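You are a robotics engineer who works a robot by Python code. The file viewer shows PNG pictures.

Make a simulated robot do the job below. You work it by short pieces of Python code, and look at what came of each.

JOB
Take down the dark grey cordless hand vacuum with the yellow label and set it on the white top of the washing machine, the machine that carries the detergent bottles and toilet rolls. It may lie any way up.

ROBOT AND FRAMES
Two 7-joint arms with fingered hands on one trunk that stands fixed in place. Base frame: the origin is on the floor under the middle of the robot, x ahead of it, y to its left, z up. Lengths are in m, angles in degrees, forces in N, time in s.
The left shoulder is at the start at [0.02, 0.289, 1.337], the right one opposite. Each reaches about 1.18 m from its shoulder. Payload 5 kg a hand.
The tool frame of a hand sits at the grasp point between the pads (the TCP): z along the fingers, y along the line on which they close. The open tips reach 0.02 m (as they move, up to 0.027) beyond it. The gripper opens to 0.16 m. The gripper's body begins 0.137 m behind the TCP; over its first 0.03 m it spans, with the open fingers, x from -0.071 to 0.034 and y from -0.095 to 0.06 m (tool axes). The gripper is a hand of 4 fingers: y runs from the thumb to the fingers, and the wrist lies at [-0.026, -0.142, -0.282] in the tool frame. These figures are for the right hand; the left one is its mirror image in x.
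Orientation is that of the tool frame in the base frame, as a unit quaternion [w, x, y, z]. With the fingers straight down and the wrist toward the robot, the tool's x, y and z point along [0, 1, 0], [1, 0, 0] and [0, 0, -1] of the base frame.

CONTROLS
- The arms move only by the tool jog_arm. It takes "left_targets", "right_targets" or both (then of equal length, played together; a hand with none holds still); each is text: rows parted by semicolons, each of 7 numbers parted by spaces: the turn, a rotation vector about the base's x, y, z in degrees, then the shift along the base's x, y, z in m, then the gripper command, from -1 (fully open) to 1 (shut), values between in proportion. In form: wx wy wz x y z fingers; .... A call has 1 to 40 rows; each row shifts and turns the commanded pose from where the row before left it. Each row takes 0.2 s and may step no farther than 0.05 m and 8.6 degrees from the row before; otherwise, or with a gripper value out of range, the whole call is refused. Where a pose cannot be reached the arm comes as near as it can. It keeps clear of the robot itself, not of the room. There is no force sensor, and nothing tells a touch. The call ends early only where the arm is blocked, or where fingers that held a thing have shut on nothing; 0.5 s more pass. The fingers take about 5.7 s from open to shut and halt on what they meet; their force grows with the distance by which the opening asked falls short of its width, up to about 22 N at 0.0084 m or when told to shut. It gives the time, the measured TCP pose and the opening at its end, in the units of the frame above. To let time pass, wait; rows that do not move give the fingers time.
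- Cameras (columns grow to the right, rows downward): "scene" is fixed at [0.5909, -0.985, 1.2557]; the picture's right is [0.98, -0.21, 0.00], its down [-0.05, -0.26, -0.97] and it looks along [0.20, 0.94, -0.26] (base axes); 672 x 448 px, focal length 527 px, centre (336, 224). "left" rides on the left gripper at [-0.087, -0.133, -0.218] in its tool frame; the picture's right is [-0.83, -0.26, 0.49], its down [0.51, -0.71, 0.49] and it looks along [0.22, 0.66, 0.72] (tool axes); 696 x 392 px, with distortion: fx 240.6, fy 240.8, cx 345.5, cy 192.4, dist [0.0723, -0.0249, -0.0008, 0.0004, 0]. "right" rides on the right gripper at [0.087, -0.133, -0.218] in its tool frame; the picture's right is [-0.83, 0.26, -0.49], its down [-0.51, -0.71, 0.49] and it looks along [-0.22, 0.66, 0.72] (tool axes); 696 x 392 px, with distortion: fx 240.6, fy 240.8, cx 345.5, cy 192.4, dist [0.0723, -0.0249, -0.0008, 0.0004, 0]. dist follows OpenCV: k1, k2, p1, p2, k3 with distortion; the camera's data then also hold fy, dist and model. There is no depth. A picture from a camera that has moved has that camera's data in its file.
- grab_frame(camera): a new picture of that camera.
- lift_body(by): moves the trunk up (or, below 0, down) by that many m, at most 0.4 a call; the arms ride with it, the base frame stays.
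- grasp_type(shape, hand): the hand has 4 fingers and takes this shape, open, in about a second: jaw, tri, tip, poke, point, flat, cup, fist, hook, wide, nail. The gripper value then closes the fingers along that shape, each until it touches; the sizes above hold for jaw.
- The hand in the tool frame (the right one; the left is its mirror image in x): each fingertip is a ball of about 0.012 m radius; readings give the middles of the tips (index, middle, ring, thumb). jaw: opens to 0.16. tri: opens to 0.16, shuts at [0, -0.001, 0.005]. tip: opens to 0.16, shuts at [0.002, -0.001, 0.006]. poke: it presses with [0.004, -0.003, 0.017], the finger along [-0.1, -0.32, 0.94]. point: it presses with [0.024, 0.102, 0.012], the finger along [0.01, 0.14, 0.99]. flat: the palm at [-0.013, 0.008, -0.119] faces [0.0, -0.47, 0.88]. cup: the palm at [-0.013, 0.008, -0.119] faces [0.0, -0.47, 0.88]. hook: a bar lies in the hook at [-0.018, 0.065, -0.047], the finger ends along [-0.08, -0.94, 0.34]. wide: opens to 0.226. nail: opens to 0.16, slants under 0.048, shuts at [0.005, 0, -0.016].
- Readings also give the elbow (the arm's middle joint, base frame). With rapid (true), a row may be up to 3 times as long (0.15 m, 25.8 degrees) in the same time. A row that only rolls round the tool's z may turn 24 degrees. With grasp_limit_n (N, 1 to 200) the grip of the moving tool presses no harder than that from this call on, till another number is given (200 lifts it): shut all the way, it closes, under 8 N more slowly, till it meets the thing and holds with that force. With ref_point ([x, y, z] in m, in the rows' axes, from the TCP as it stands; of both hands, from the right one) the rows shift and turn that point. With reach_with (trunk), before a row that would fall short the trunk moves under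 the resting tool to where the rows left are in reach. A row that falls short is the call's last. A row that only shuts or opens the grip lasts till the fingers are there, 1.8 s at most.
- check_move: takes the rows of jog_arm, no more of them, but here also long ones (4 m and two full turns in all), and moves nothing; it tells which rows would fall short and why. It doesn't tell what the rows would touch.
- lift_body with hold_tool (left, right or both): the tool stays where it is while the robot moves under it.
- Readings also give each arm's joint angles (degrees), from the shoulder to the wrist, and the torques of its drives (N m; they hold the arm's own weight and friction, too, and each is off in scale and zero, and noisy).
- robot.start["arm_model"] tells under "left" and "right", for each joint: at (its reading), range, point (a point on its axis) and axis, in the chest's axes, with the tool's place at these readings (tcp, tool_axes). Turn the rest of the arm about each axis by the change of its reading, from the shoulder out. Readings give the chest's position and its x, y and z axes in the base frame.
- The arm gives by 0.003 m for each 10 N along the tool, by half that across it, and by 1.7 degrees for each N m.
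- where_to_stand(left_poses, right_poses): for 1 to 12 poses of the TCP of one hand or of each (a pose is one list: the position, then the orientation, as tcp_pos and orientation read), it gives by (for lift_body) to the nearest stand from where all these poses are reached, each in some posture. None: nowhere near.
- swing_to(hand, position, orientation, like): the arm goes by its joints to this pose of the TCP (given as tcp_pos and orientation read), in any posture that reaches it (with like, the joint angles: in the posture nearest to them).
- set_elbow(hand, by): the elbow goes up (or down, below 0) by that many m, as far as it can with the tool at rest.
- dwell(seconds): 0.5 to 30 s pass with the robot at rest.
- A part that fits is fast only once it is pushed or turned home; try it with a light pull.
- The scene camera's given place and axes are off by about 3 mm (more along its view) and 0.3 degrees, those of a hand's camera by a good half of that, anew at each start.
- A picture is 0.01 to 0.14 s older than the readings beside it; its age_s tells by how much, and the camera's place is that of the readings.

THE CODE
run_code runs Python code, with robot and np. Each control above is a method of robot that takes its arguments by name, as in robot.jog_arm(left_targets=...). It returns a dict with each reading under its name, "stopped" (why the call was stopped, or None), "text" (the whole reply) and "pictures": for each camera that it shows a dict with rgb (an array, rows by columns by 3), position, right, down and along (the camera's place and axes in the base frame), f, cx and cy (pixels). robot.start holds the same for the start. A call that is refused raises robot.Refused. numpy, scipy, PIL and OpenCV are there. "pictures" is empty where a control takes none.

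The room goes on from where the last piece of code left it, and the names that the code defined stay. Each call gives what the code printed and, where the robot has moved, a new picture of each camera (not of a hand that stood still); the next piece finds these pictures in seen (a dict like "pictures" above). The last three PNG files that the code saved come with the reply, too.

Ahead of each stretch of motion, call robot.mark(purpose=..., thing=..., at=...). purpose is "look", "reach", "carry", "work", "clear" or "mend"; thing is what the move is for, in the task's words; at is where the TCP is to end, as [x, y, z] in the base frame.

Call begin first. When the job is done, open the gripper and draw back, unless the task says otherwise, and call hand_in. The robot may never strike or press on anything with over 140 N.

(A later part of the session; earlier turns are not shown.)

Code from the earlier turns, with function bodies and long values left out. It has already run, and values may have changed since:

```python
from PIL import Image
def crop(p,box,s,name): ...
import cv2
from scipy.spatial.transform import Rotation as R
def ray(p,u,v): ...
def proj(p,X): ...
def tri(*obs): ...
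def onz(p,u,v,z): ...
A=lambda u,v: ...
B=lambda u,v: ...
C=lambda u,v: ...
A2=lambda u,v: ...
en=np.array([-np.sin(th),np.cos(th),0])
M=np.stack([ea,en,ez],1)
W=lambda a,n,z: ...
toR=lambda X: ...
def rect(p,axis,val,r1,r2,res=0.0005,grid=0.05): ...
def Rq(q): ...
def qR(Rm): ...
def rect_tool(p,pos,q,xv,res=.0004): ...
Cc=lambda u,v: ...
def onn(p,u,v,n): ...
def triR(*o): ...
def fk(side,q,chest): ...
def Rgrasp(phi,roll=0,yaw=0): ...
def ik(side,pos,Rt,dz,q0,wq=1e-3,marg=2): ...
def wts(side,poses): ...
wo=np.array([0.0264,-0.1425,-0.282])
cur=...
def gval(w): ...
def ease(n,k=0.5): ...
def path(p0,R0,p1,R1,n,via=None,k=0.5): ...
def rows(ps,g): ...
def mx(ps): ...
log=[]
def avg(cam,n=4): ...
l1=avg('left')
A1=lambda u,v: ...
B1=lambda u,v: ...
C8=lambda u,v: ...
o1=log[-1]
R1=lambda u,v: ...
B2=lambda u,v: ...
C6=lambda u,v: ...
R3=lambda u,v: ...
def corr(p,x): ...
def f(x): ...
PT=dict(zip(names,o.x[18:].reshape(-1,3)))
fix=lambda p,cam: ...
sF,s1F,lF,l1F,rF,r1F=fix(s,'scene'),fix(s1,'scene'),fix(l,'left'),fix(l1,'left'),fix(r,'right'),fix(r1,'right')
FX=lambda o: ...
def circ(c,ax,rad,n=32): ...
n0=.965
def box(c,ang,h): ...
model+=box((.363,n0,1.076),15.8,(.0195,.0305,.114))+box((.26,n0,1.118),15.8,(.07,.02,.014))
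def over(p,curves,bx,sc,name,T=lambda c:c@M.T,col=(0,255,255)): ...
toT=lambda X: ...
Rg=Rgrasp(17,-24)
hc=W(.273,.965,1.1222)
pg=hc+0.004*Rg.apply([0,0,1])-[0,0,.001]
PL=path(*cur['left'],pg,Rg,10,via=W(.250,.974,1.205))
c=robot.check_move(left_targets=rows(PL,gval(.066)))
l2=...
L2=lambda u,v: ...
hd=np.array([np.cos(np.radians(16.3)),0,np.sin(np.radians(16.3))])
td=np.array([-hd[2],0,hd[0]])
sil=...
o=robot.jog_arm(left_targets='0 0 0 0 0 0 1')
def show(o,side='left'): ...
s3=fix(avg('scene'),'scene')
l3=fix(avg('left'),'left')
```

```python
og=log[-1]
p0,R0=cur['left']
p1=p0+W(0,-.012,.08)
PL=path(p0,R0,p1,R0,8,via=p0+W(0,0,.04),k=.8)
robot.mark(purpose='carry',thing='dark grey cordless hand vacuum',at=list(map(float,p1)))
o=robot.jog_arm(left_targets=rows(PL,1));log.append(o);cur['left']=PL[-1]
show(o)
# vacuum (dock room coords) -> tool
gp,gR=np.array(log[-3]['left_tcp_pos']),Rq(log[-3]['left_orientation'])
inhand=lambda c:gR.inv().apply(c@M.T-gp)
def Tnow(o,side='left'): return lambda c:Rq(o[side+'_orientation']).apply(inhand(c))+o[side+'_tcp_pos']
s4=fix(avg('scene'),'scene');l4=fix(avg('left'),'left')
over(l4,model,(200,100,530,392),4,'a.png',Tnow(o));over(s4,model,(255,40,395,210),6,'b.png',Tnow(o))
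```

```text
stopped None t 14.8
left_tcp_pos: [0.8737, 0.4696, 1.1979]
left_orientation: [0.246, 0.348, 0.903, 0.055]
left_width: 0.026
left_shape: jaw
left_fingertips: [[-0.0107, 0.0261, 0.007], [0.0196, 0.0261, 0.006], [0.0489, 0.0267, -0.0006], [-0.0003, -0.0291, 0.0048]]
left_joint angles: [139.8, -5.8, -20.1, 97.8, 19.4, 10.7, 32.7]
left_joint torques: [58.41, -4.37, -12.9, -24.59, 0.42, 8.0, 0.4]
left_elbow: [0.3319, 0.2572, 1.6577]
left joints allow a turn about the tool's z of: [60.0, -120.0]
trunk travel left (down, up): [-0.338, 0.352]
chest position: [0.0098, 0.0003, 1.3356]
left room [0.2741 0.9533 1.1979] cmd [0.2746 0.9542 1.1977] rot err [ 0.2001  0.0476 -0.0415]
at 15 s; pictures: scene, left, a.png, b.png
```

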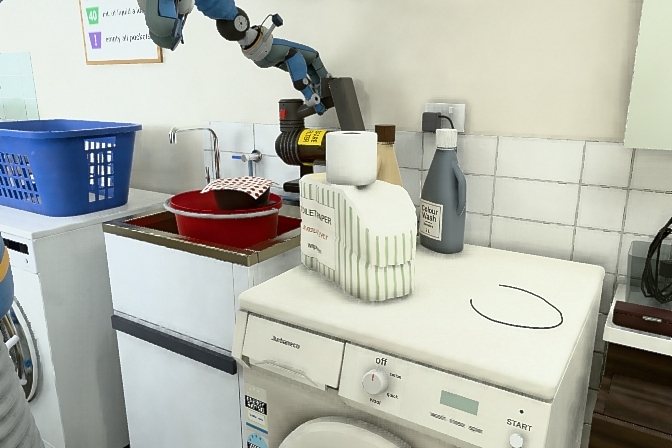

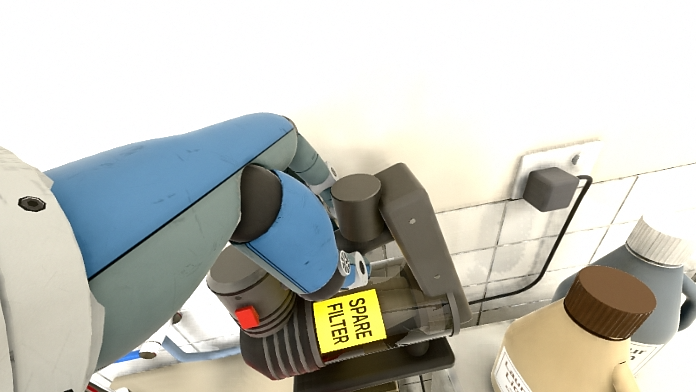

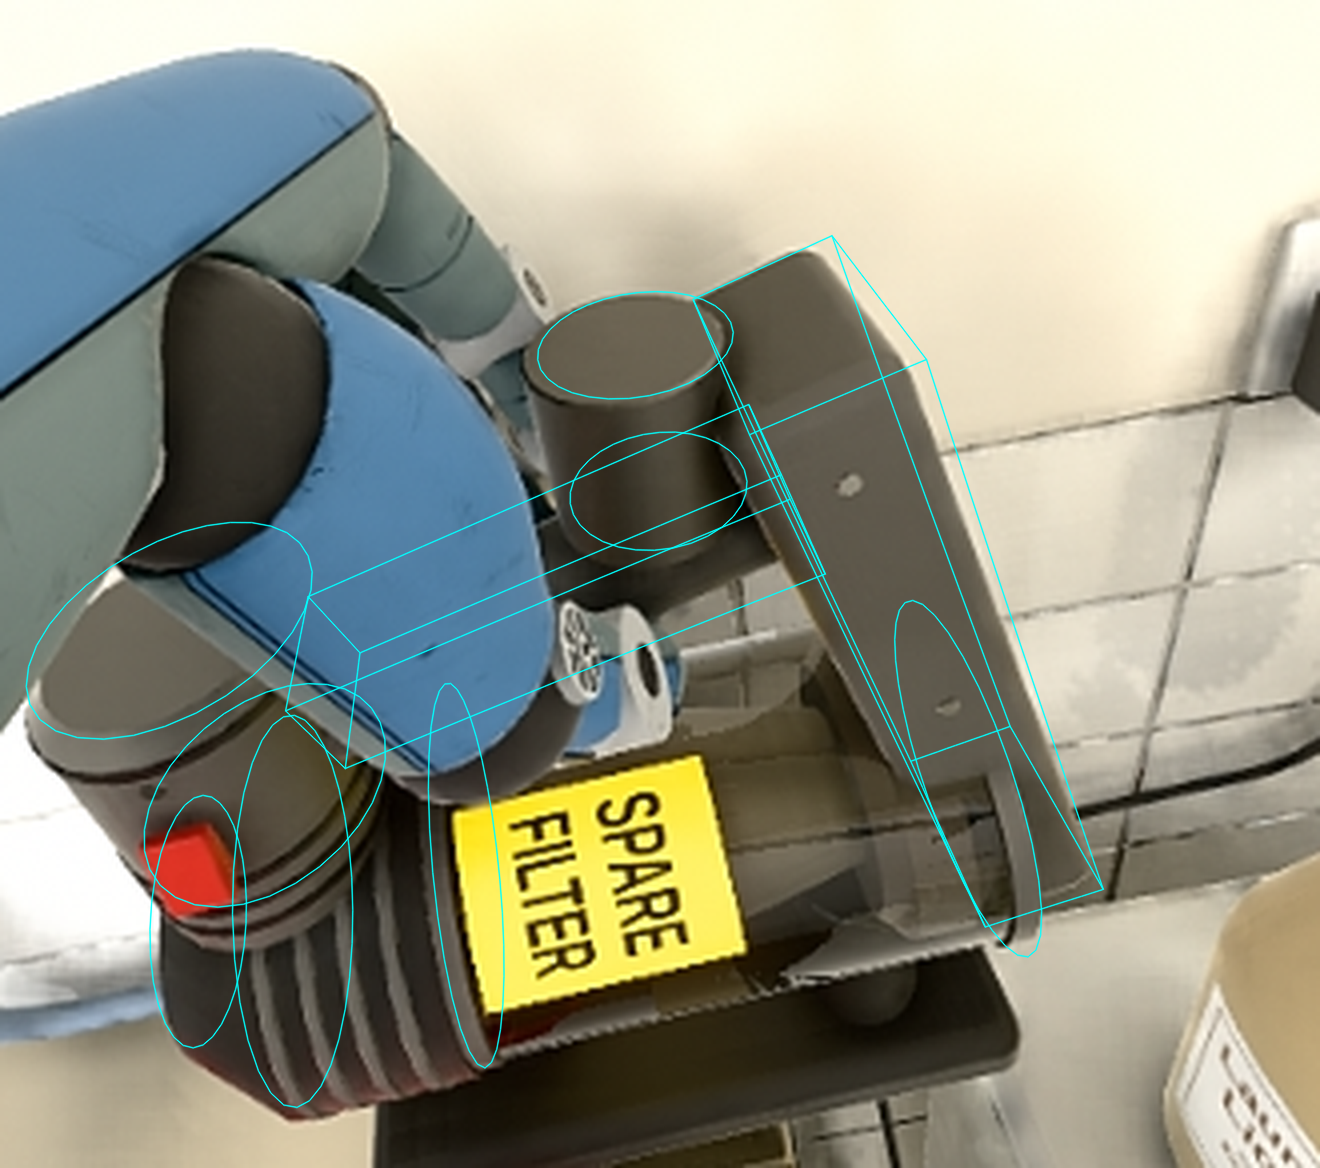

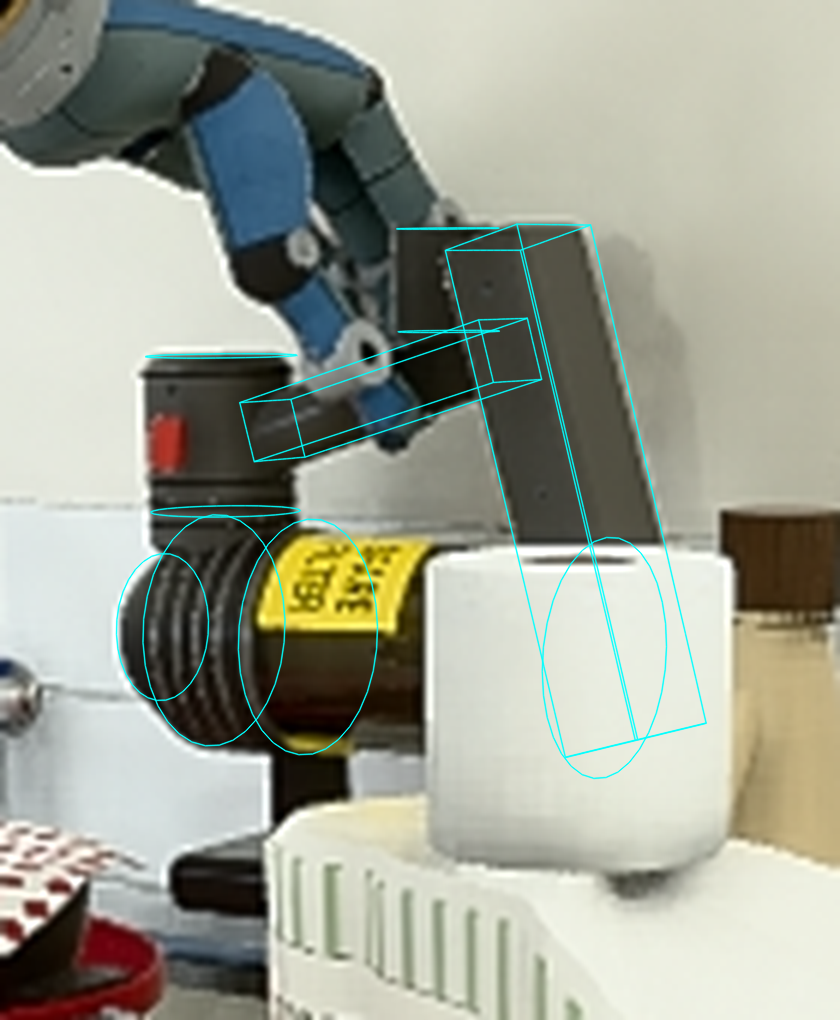

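```python
for p in (s4,):p['cam']='scene'
foot=box((.26,n0,.878),0,(.125,.043,.011))
model2=model+foot
a=over(l4,foot,(270,300,500,392),6,None,Tnow(o))
b=over(l2,foot,(270,300,500,392),6,None)
Image.fromarray(np.vstack([a,b])).save('a.png')
a=over(lF,foot,(350,150,440,270),6,None)
b=over(rF,foot,(0,20,160,140),6,None)
Image.fromarray(np.hstack([a,b])).save('b.png')
a=rect(l4,'n',1.05,(-.1,.7),(.8,1.25),res=.0008);b=rect(l1F,'n',1.05,(-.1,.7),(.8,1.25),res=.0008)
c=over(s4,foot,(270,160,310,230),8,None,Tnow(o));d=over(s1F,foot,(270,160,310,230),8,None)
Image.fromarray(np.vstack([np.hstack([a[:560],c]),np.hstack([b[:560],d])])).save('c.png')
```

```text
at 15 s; pictures: a.png, b.png, c.png
```

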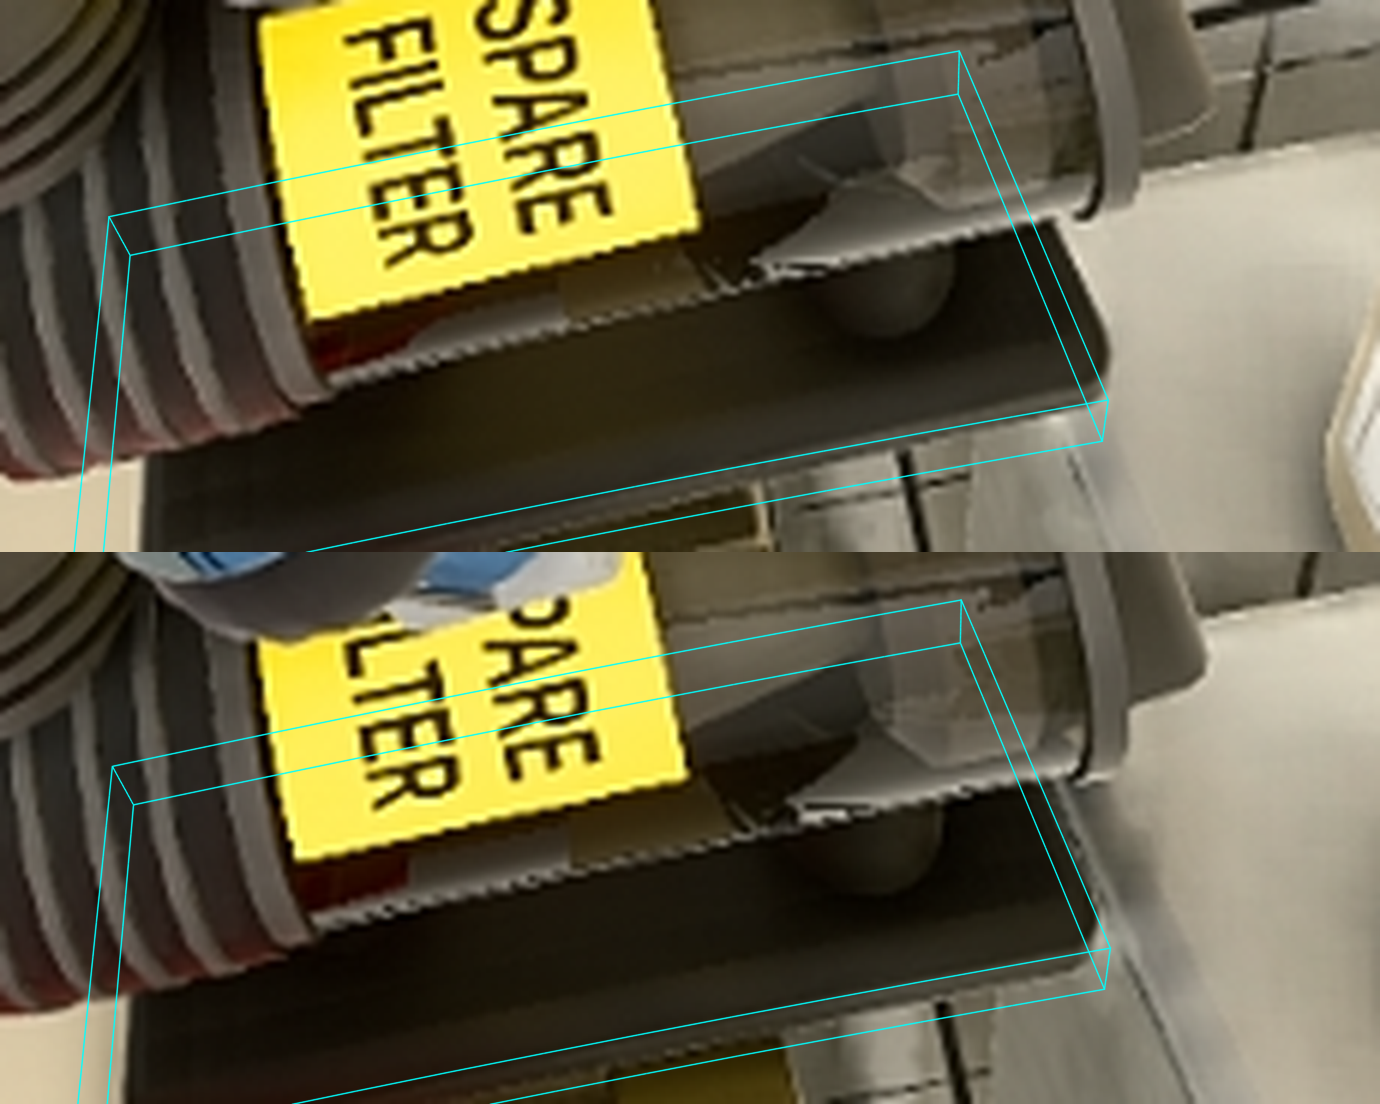

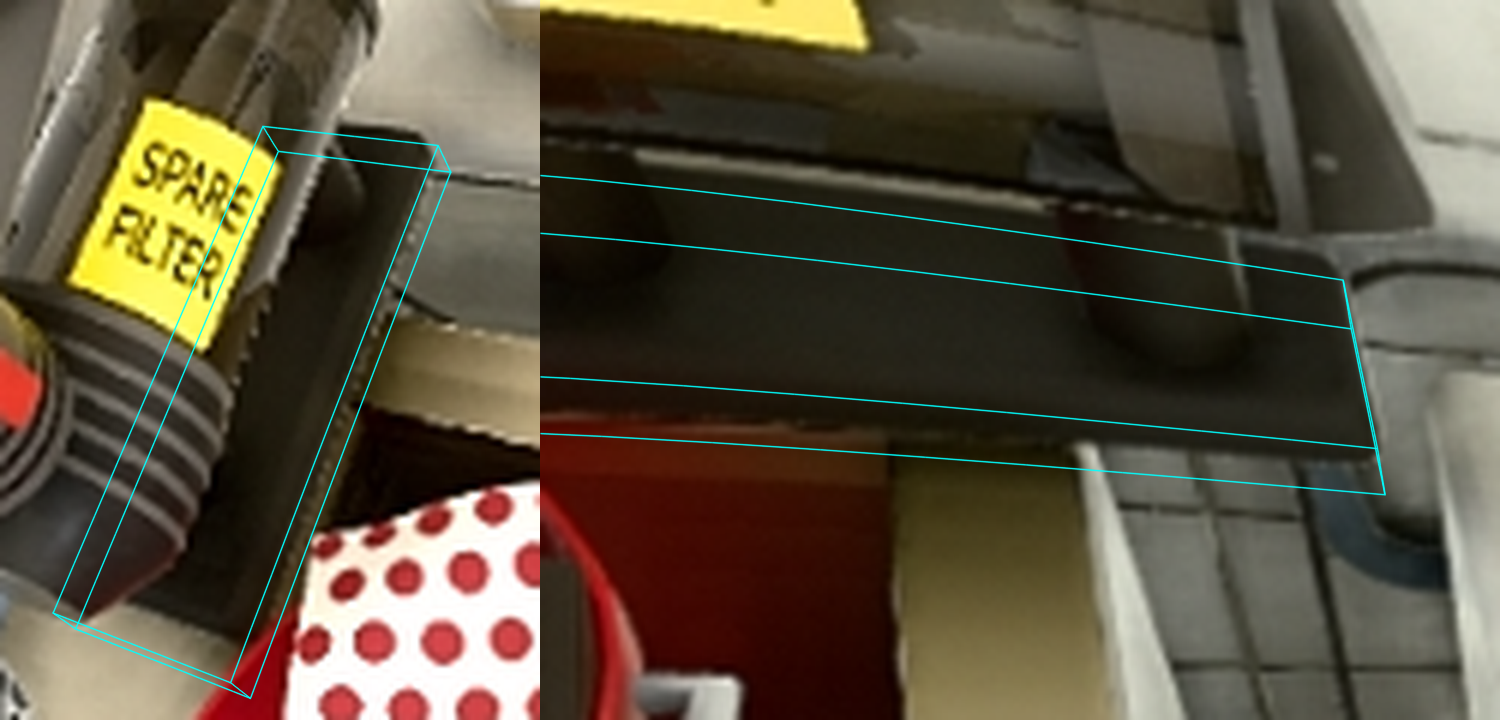

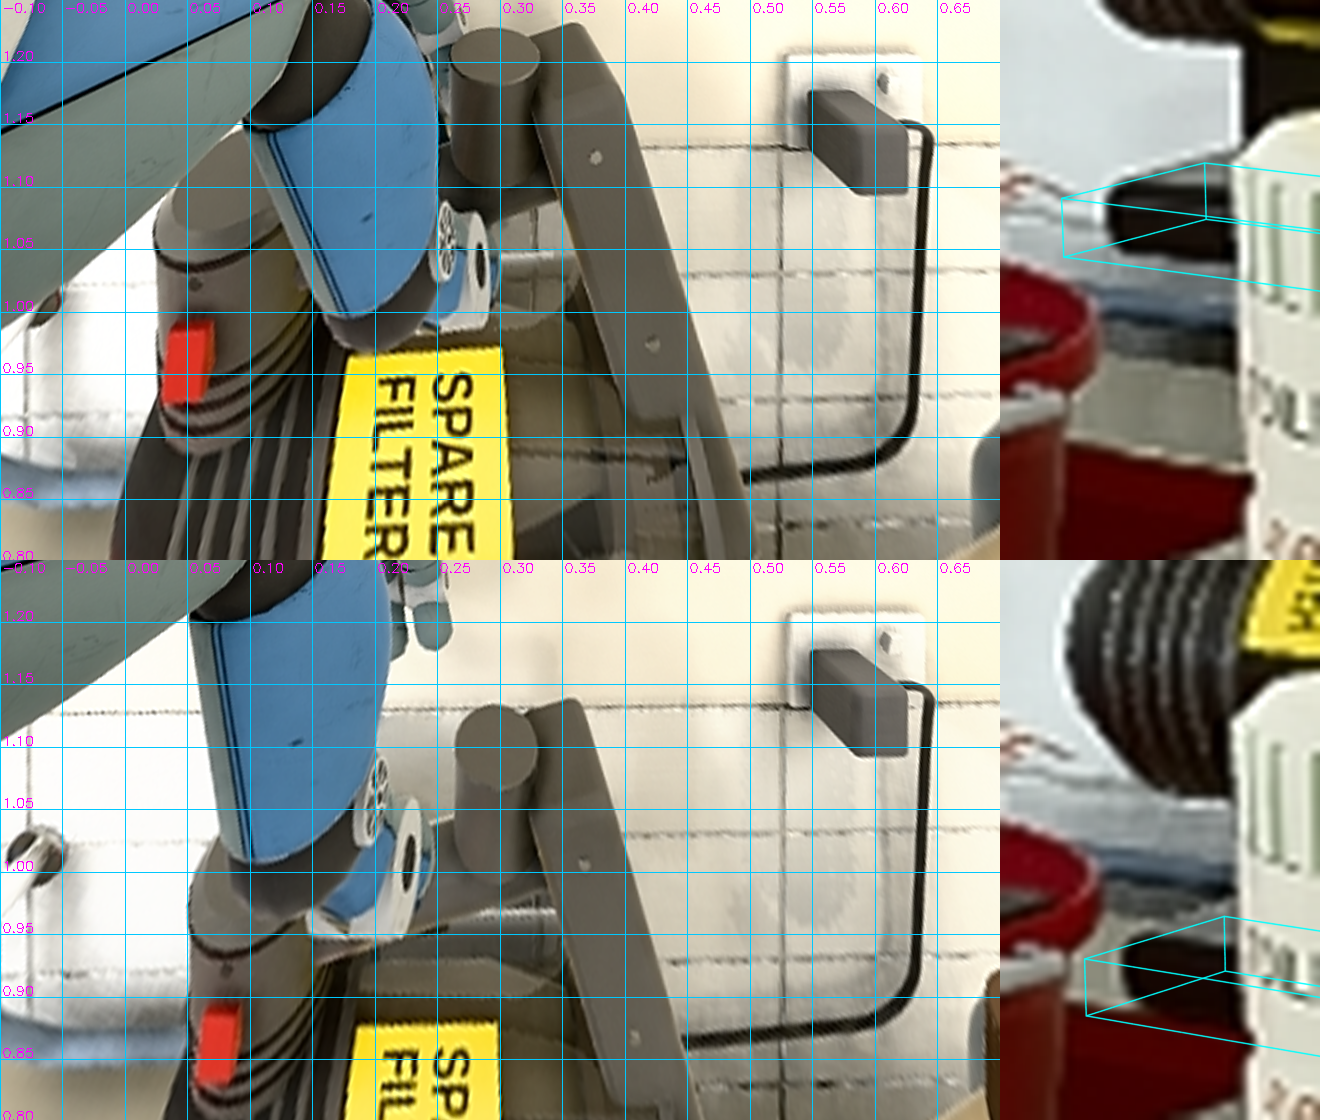

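```python
foot=box((.2695,n0,.887),0,(.116,.045,.015));model2=model+foot
T3=lambda *ob:triR(*[FX(x) for x in ob])
print('lab TR',T3(A(608,625),R3(455,450),R1(427,230)))
print('lab BR',T3(A(608,900),R3(418,548),R1(452,402)))
print('lab TL',T3(A(452,570),R3(150,365),R1(60,95)))
a=np.array(Image.fromarray(s1F['rgb']).crop((290,160,430,320)).resize((700,800),Image.LANCZOS))
def enh(p,bx,sc):
    im=np.array(Image.fromarray(p['rgb']).crop(bx).resize((int((bx[2]-bx[0])*sc),int((bx[3]-bx[1])*sc)),Image.LANCZOS)).astype(float)/255
    return (im**5*255).astype(np.uint8)
Image.fromarray(np.hstack([enh(s1F,(290,160,430,320),5),enh(r1F,(100,0,240,160),5)])).save('a.png')
Image.fromarray(enh(rF,(160,60,380,260),5)).save('b.png')
Rp=lambda yaw:R.from_euler('z',yaw,degrees=True)*R.from_rotvec(en*np.radians(1.2))*Rg
for yaw,n in ((0,.49),(-10,.50),(-20,.52),(-30,.54),(-45,.56),(-55,.57),(-65,.575),(-75,.58),(-85,.58)):
    lo,hi=.6,.92
    for _ in range(6):
        a=(lo+hi)/2
        if wts('left',[((a,n,1.097),Rp(yaw))]) is None: hi=a
        else: lo=a
    w=toR(W(lo,n,1.097)+Rp(yaw).apply(wo))
    print(yaw,n,round(lo,3),wts('left',[((lo,n,1.097),Rp(yaw))]),w,np.linalg.norm(w[:2]-[-.193,.216]))
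```

```text
lab TR (array([0.5567, 0.5817, 1.014 ]), [[-0.0, -0.1], [-0.3, 0.1], [0.4, 0.0]])
lab BR (array([0.5602, 0.5712, 0.8902]), [[-1.4, -0.7], [-1.4, -0.9], [2.7, 1.1]])
lab TL (array([0.4137, 0.6563, 1.0075]), [[-0.0, 0.6], [-0.5, 1.4], [0.2, -1.6]])
0 0.49 0.735 0.0 [0.6223 0.2713 1.297 ] 0.8171752298917282
-10 0.5 0.77 0.0 [0.621  0.3042 1.297 ] 0.818795895924158
-20 0.52 0.795 0.0 [0.6143 0.353  1.297 ] 0.8188367658609962
-30 0.54 0.81 0.0 [0.603  0.4069 1.297 ] 0.8186177027079709
-45 0.56 0.815 0.0 [0.5807 0.485  1.297 ] 0.8190928021282665
-55 0.57 0.805 0.0 [0.5612 0.5369 1.297 ] 0.8196093640240298
-65 0.575 0.785 0.0 [0.5391 0.5847 1.297 ] 0.8197401499759221
-75 0.58 0.75 0.0 [0.5096 0.6322 1.297 ] 0.8166123157706122
-85 0.58 0.71 0.0 [0.4823 0.6732 1.297 ] 0.8155059671745382
at 15 s; pictures: scene, a.png, b.png
```

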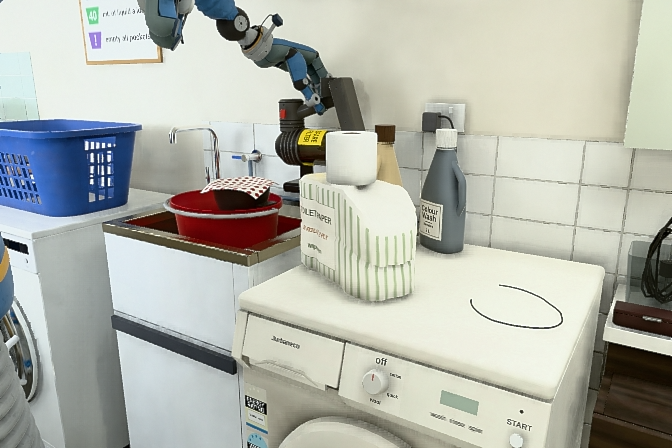

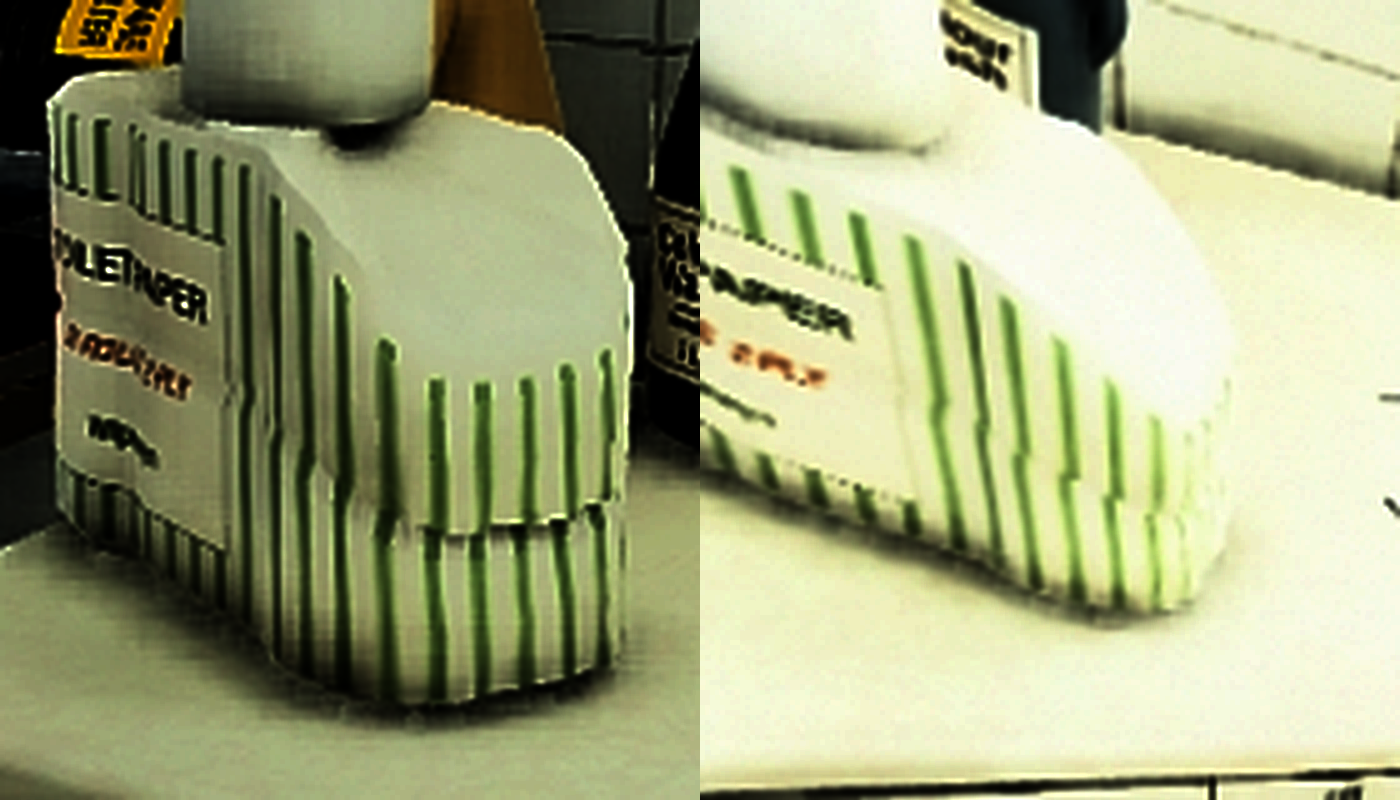

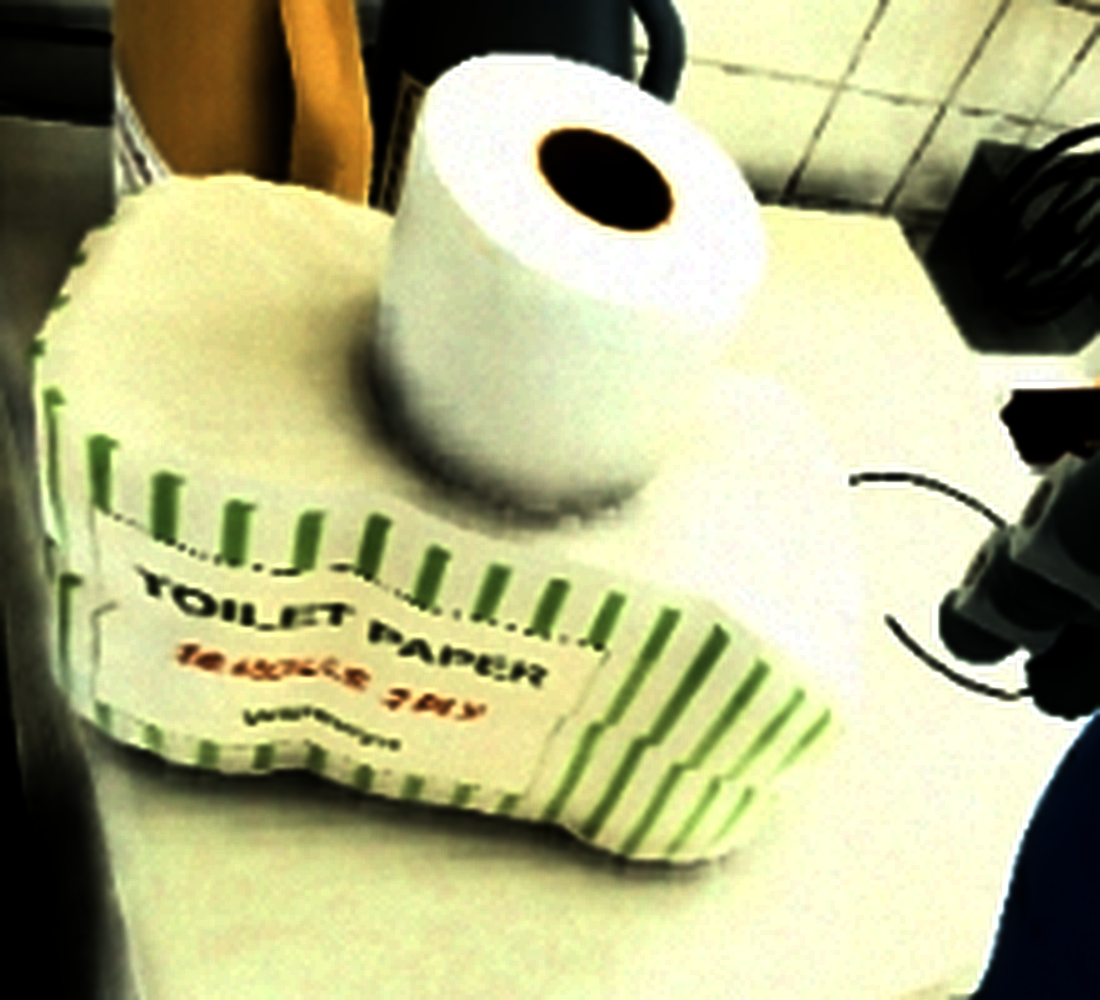

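```python
Sx=lambda u,v:(s1F,290+u/5-.5,160+v/5-.5)
Rx=lambda u,v:(r1F,100+(u-700)/5-.5,v/5-.5)
Qx=lambda u,v:(rF,160+u/5-.5,60+v/5-.5)
ss=[(245,165),(275,197),(303,232),(342,277),(386,340),(436,380),(483,383),(527,378),(568,365),(606,350)]
rr=[(912,237),(965,261),(1010,297),(1060,338),(1110,379),(1155,417),(1189,433),(1210,425),(1222,400),(1227,380)]
qq=[(672,610),(720,627),(762,663),(798,690),(827,712)]
packpts=[]
for i in range(10):
    ob=[Sx(*ss[i]),Rx(*rr[i])]+([Qx(*qq[i])] if i<5 else [])
    X,e=triR(*ob);packpts.append(X);print(X,e)
print('FR corner',T3(A2(997,607),R1(1089,606)),'FL',T3(A2(58,330),R1(188,633)))
def reach_ok(p,Rm,side='left'):
    ps=path(*cur[side],p+[0,0,.12],Rm,6,k=0)+[(p,Rm)]
    c=robot.check_move(**{side+'_targets':rows(ps,1)})
    return 'every row is in reach' in c['text'],c['text']
for yaw,n in ((-10,.50),(-20,.52),(-30,.54),(-45,.56),(-65,.575)):
    lo,hi=.74,.90
    for _ in range(6):
        a=(lo+hi)/2
        ok,tx=reach_ok(W(a,n,1.097),Rp(yaw))
        if ok: lo=a
        else: hi=a;last=tx
    w=toR(W(lo,n,1.097)+Rp(yaw).apply(wo))
    print(yaw,n,round(lo,3),w,np.linalg.norm(w[:2]-[-.193,.216]))
print(last)
Image.fromarray(enh(s1F,(480,330,600,430),9)).save('a.png')
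```

```text
[0.569  0.5767 1.0478] [[-0.1, 0.2], [0.2, -0.4], [-0.2, 0.3]]
[0.5875 0.5715 1.041 ] [[0.4, -1.2], [0.8, 1.1], [-1.0, 0.1]]
[0.6044 0.5611 1.0319] [[-0.6, -1.5], [2.0, 2.1], [-1.4, -1.0]]
[0.6238 0.5548 1.0182] [[-1.4, -1.5], [2.8, 2.4], [-1.6, -1.6]]
[0.6448 0.5519 0.9991] [[-1.5, -2.4], [3.3, 3.0], [-2.1, -1.7]]
[0.6606 0.5663 0.9767] [[-0.6, 0.6], [0.3, -0.5]]
[0.6779 0.5648 0.9754] [[-2.3, 2.3], [1.1, -1.9]]
[0.6903 0.5743 0.976 ] [[-2.7, 2.8], [1.3, -2.2]]
[0.6992 0.5916 0.9788] [[-2.4, 2.6], [1.2, -2.0]]
[0.7057 0.6084 0.9806] [[-2.9, 3.1], [1.5, -2.4]]
FR corner (array([1.0151, 0.4505, 0.816 ]), [[0.2, -0.2], [-0.0, 0.1]]) FL (array([0.4137, 0.4467, 0.8117]), [[0.4, -0.2], [-0.2, 0.3]])
-10 0.5 0.792 [0.6435 0.3042 1.297 ] 0.8411685547250235
-20 0.52 0.828 [0.6468 0.353  1.297 ] 0.8508959454649205
-30 0.54 0.853 [0.6455 0.4069 1.297 ] 0.8600027103028463
-45 0.56 0.863 [0.6282 0.485  1.297 ] 0.8640984685603557
-65 0.575 0.833 [0.5866 0.5847 1.297 ] 0.8624289655000171
left hand would fall short: row 6 (row 6: the arm is stretched; short by 0.004 m and 0.0 degrees; another posture of the arm reaches the last pose; with reach_with the robot looks for a place from which the rows are in reach)
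left fingertips at the last pose, as now bent (base frame): [[1.015, -0.214, 1.103], [1.025, -0.188, 1.092], [1.034, -0.161, 1.086], [0.967, -0.192, 1.086]]
at 15 s; pictures: scene, a.png
```

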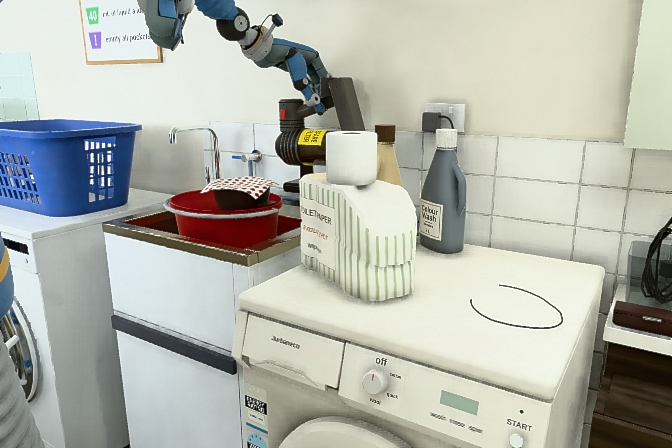

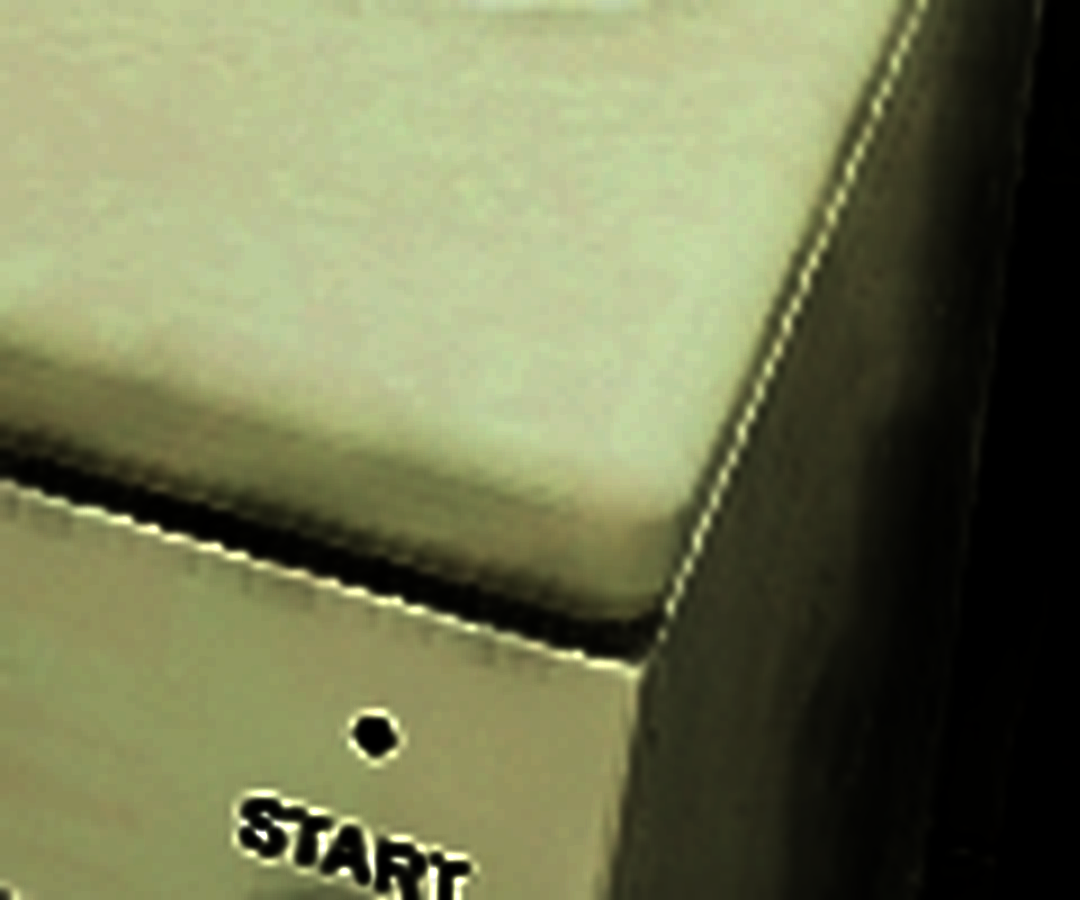

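```python
for i in range(10):
    for j in (i-1,i,i+1):
        if 0<=j<10:
            X,e=triR(Sx(*ss[i]),Rx(*rr[j]))
            if np.abs(e).max()<1.3: print(i,j,X,e)
for i in range(5): print('r-r1',i,triR(Qx(*qq[i]),Rx(*rr[i])),'s-r',triR(Qx(*qq[i]),Sx(*ss[i])))
g=s1F['rgb'].astype(float).mean(2);vv,uu=np.nonzero(g[280:335,465:568]<130)
cord=np.array([toR(onz(s1F,u+465,v+280,.852))[:2] for u,v in zip(uu,vv)])
print([toR(onz(*Sx(*uv),.855)).round(3) for uv in ((275,665),(330,692),(385,703),(440,703),(500,695),(570,680),(615,662),(625,640))])
print([toR(onz(*Rx(*uv),.855)).round(3) for uv in ((950,548),(1030,587),(1080,603),(1120,611),(1160,611),(1195,595),(1225,550))])
print([toR(onz(*Qx(*uv),.855)).round(3) for uv in ((550,818),(620,855),(690,862),(735,848))])
```

```text
0 0 [0.5688 0.5764 1.0477] [[-0.3, 0.3], [0.2, -0.3]]
0 1 [0.5844 0.5548 1.0545] [[0.4, -0.4], [-0.2, 0.4]]
1 0 [0.5697 0.5977 1.0315] [[-0.1, 0.1], [0.0, -0.1]]
1 1 [0.5857 0.5749 1.0391] [[0.6, -0.6], [-0.3, 0.6]]
1 2 [0.5996 0.5511 1.044 ] [[0.1, -0.1], [-0.1, 0.1]]
2 1 [0.5868 0.5956 1.0222] [[1.0, -1.1], [-0.6, 1.1]]
2 2 [0.6011 0.5705 1.0278] [[0.5, -0.5], [-0.3, 0.5]]
2 3 [0.6169 0.5426 1.0338] [[-0.1, 0.2], [0.1, -0.2]]
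3 2 [0.6034 0.5978 1.0055] [[0.9, -1.0], [-0.5, 1.0]]
3 3 [0.6198 0.5679 1.0125] [[0.3, -0.3], [-0.2, 0.3]]
3 4 [0.636  0.5382 1.0194] [[-0.5, 0.5], [0.2, -0.4]]
4 4 [0.6398 0.5686 0.9911] [[0.6, -0.6], [-0.3, 0.5]]
4 5 [0.6549 0.5395 0.9984] [[-0.2, 0.2], [0.1, -0.2]]
5 4 [0.645  0.5977 0.9682] [[0.2, -0.2], [-0.1, 0.2]]
5 5 [0.6606 0.5663 0.9767] [[-0.6, 0.6], [0.3, -0.5]]
5 6 [0.6718 0.5475 0.984 ] [[-0.1, 0.2], [0.1, -0.1]]
6 7 [0.6843 0.5598 0.9814] [[-0.4, 0.4], [0.2, -0.3]]
7 8 [0.6935 0.5795 0.981 ] [[0.1, -0.1], [-0.1, 0.1]]
8 9 [0.7002 0.5977 0.9816] [[-0.4, 0.5], [0.2, -0.4]]
r-r1 0 (array([0.569 , 0.5769, 1.0472]), [[-0.3, 0.3], [0.3, -0.3]]) s-r (array([0.5692, 0.5769, 1.0483]), [[-0.0, 0.0], [0.0, 0.0]])
r-r1 1 (array([0.5862, 0.5687, 1.0458]), [[-0.1, 0.1], [0.1, -0.1]]) s-r (array([0.5886, 0.5706, 1.04  ]), [[-0.5, 0.7], [0.7, -0.5]])
r-r1 2 (array([0.6   , 0.5537, 1.0422]), [[0.1, -0.0], [-0.0, 0.0]]) s-r (array([0.6073, 0.5592, 1.0299]), [[-0.1, 0.2], [0.2, -0.1]])
r-r1 3 (array([0.6171, 0.545 , 1.0315]), [[0.0, 0.0], [0.0, -0.0]]) s-r (array([0.6281, 0.5523, 1.0159]), [[0.2, -0.2], [-0.2, 0.2]])
r-r1 4 (array([0.6358, 0.5398, 1.0168]), [[0.0, 0.0], [0.0, -0.0]]) s-r (array([0.6502, 0.5483, 0.996 ]), [[0.0, -0.0], [-0.0, 0.0]])
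[array([0.601, 0.55 , 0.855]), array([0.633, 0.539, 0.855]), array([0.656, 0.541, 0.855]), array([0.674, 0.553, 0.855]), array([0.689, 0.572, 0.855]), array([0.705, 0.6  , 0.855]), array([0.712, 0.626, 0.855]), array([0.705, 0.65 , 0.855])]
[array([0.567, 0.578, 0.855]), array([0.599, 0.552, 0.855]), array([0.621, 0.542, 0.855]), array([0.639, 0.538, 0.855]), array([0.66 , 0.54 , 0.855]), array([0.68 , 0.554, 0.855]), array([0.704, 0.594, 0.855])]
[array([0.577, 0.579, 0.855]), array([0.603, 0.552, 0.855]), array([0.636, 0.54 , 0.855]), array([0.662, 0.541, 0.855])]
at 15 s; pictures: none, as the robot has not moved
```

```python
pk=np.array([(.41,.655),(.569,.577),(.585,.568),(.60,.552),(.617,.543),(.636,.538),(.655,.5395),(.672,.5475),(.684,.56),(.6935,.58),(.70,.598),(.709,.62),(.709,.645),(.70,.67),(.68,.69),(.47,.79)])
pkd=np.vstack([np.linspace(a,b,6) for a,b in zip(pk,pk[1:])])
def sd_box(P,c,h):
    d=np.abs(P-c)-h;return np.linalg.norm(np.maximum(d,0),axis=1)+np.minimum(d.max(1),0)
body=np.array([(.120,.036),(.153,.056),(.213,.056),(.38,.054),(.412,.031),(.412,-.031),(.38,-.054),(.213,-.056),(.153,-.056),(.120,-.036)],np.float32)
def margins(a,n,yaw):
    c_,s_=np.cos(np.radians(yaw)),np.sin(np.radians(yaw));Q=np.array([[c_,-s_],[s_,c_]])
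    loc=lambda P:(P-[a,n])@Q+[.2746,0]
    mp=min(-cv2.pointPolygonTest(body*1000,(float(x*1000),float(y*1000)),True)/1000 for x,y in loc(pkd[::2]))
    mc=sd_box(loc(cord),[.2695,0],[.116,.045]).min()
    cs=np.array([(x-.2746,y) for x in (.1535,.3855) for y in (-.045,.045)])@Q.T+[a,n]
    me=cs[:,1].min()-.445
    w=np.array([a,n])+Q@[-.1127,-.2187]
    lim=np.interp(w[1],[.25,.304,.353,.407,.485],[.825,.841,.851,.860,.863])
    return mp,mc,me,lim-np.linalg.norm(w-[-.193,.216])
for yaw in range(-80,-9,5):
    best=max(((min(margins(a,n,yaw)),a,n) for a in np.arange(.76,.87,.003) for n in np.arange(.49,.61,.003)))
    print(yaw,np.round(best,3),np.round(margins(best[1],best[2],yaw),3))
```

```text
-80 [0.004 0.784 0.568] [0.004 0.005 0.006 0.008]
-75 [0.004 0.787 0.586] [0.004 0.004 0.022 0.011]
-70 [0.003 0.799 0.571] [0.003 0.003 0.006 0.021]
-65 [0.001 0.808 0.568] [0.001 0.001 0.003 0.026]
-60 [-0.001  0.817  0.565] [-0.001  0.     0.001  0.028]
-55 [-0.001  0.826  0.562] [ 0.    -0.001  0.     0.027]
-50 [-0.002  0.832  0.562] [-0.002 -0.002  0.003  0.026]
-45 [-0.002  0.841  0.556] [-0.002 -0.001  0.001  0.02 ]
-40 [-0.001  0.85   0.55 ] [ 0.     0.    -0.001  0.012]
-35 [0.002 0.856 0.547] [0.005 0.002 0.002 0.002]
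-30 [0.002 0.85  0.544] [0.002 0.01  0.005 0.002]
-25 [-0.001  0.841  0.532] [-0.001  0.025 -0.001  0.   ]
-20 [-0.005  0.832  0.523] [-0.005  0.036 -0.002 -0.004]
-15 [-0.011  0.82   0.508] [-0.011  0.051 -0.009 -0.009]
-10 [-0.015  0.805  0.496] [-0.015  0.062 -0.013 -0.013]
at 15 s; pictures: none, as the robot has not moved
```

```python
ims=[rect(p,'z',.85,(.38,.95),(.55,1.05),res=.0009) for p in (s1F,lF)]
ims2=[rect(p,'z',.985,(.38,.95),(.55,1.05),res=.0009) for p in (s1F,lF,rF,l4)]
E=lambda im:((im/255.)**2.5*255).astype(np.uint8)
Image.fromarray(E(np.hstack(ims))).save('a.png')
Image.fromarray(E(np.vstack([np.hstack(ims2[:2]),np.hstack(ims2[2:])]))).save('b.png')
Image.fromarray(enh(lF,(400,0,696,210),4.5)).save('c.png')
print('grey cap',T3(A(1110,268),(l1,692,196)),T3(A(1110,350),C6(585,190),C(1100,108)))
print('handle top',T3(C(878,205),B(838,115)),'handle bottom',T3(C(900,385),B(935,300)))
```

```text
grey cap (array([0.6314, 0.9538, 1.1433]), [[-1.2, 1.6], [2.0, -3.9]]) (array([0.6388, 0.9448, 1.1023]), [[-0.6, 1.0], [-0.3, -0.7], [0.3, -0.3]])
handle top (array([0.5053, 0.8469, 1.0804]), [[-0.4, 0.9], [-0.3, -0.8]]) handle bottom (array([0.5096, 0.8229, 0.9823]), [[-5.4, 6.8], [-3.1, -7.7]])
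at 15 s; pictures: a.png, b.png, c.png
```

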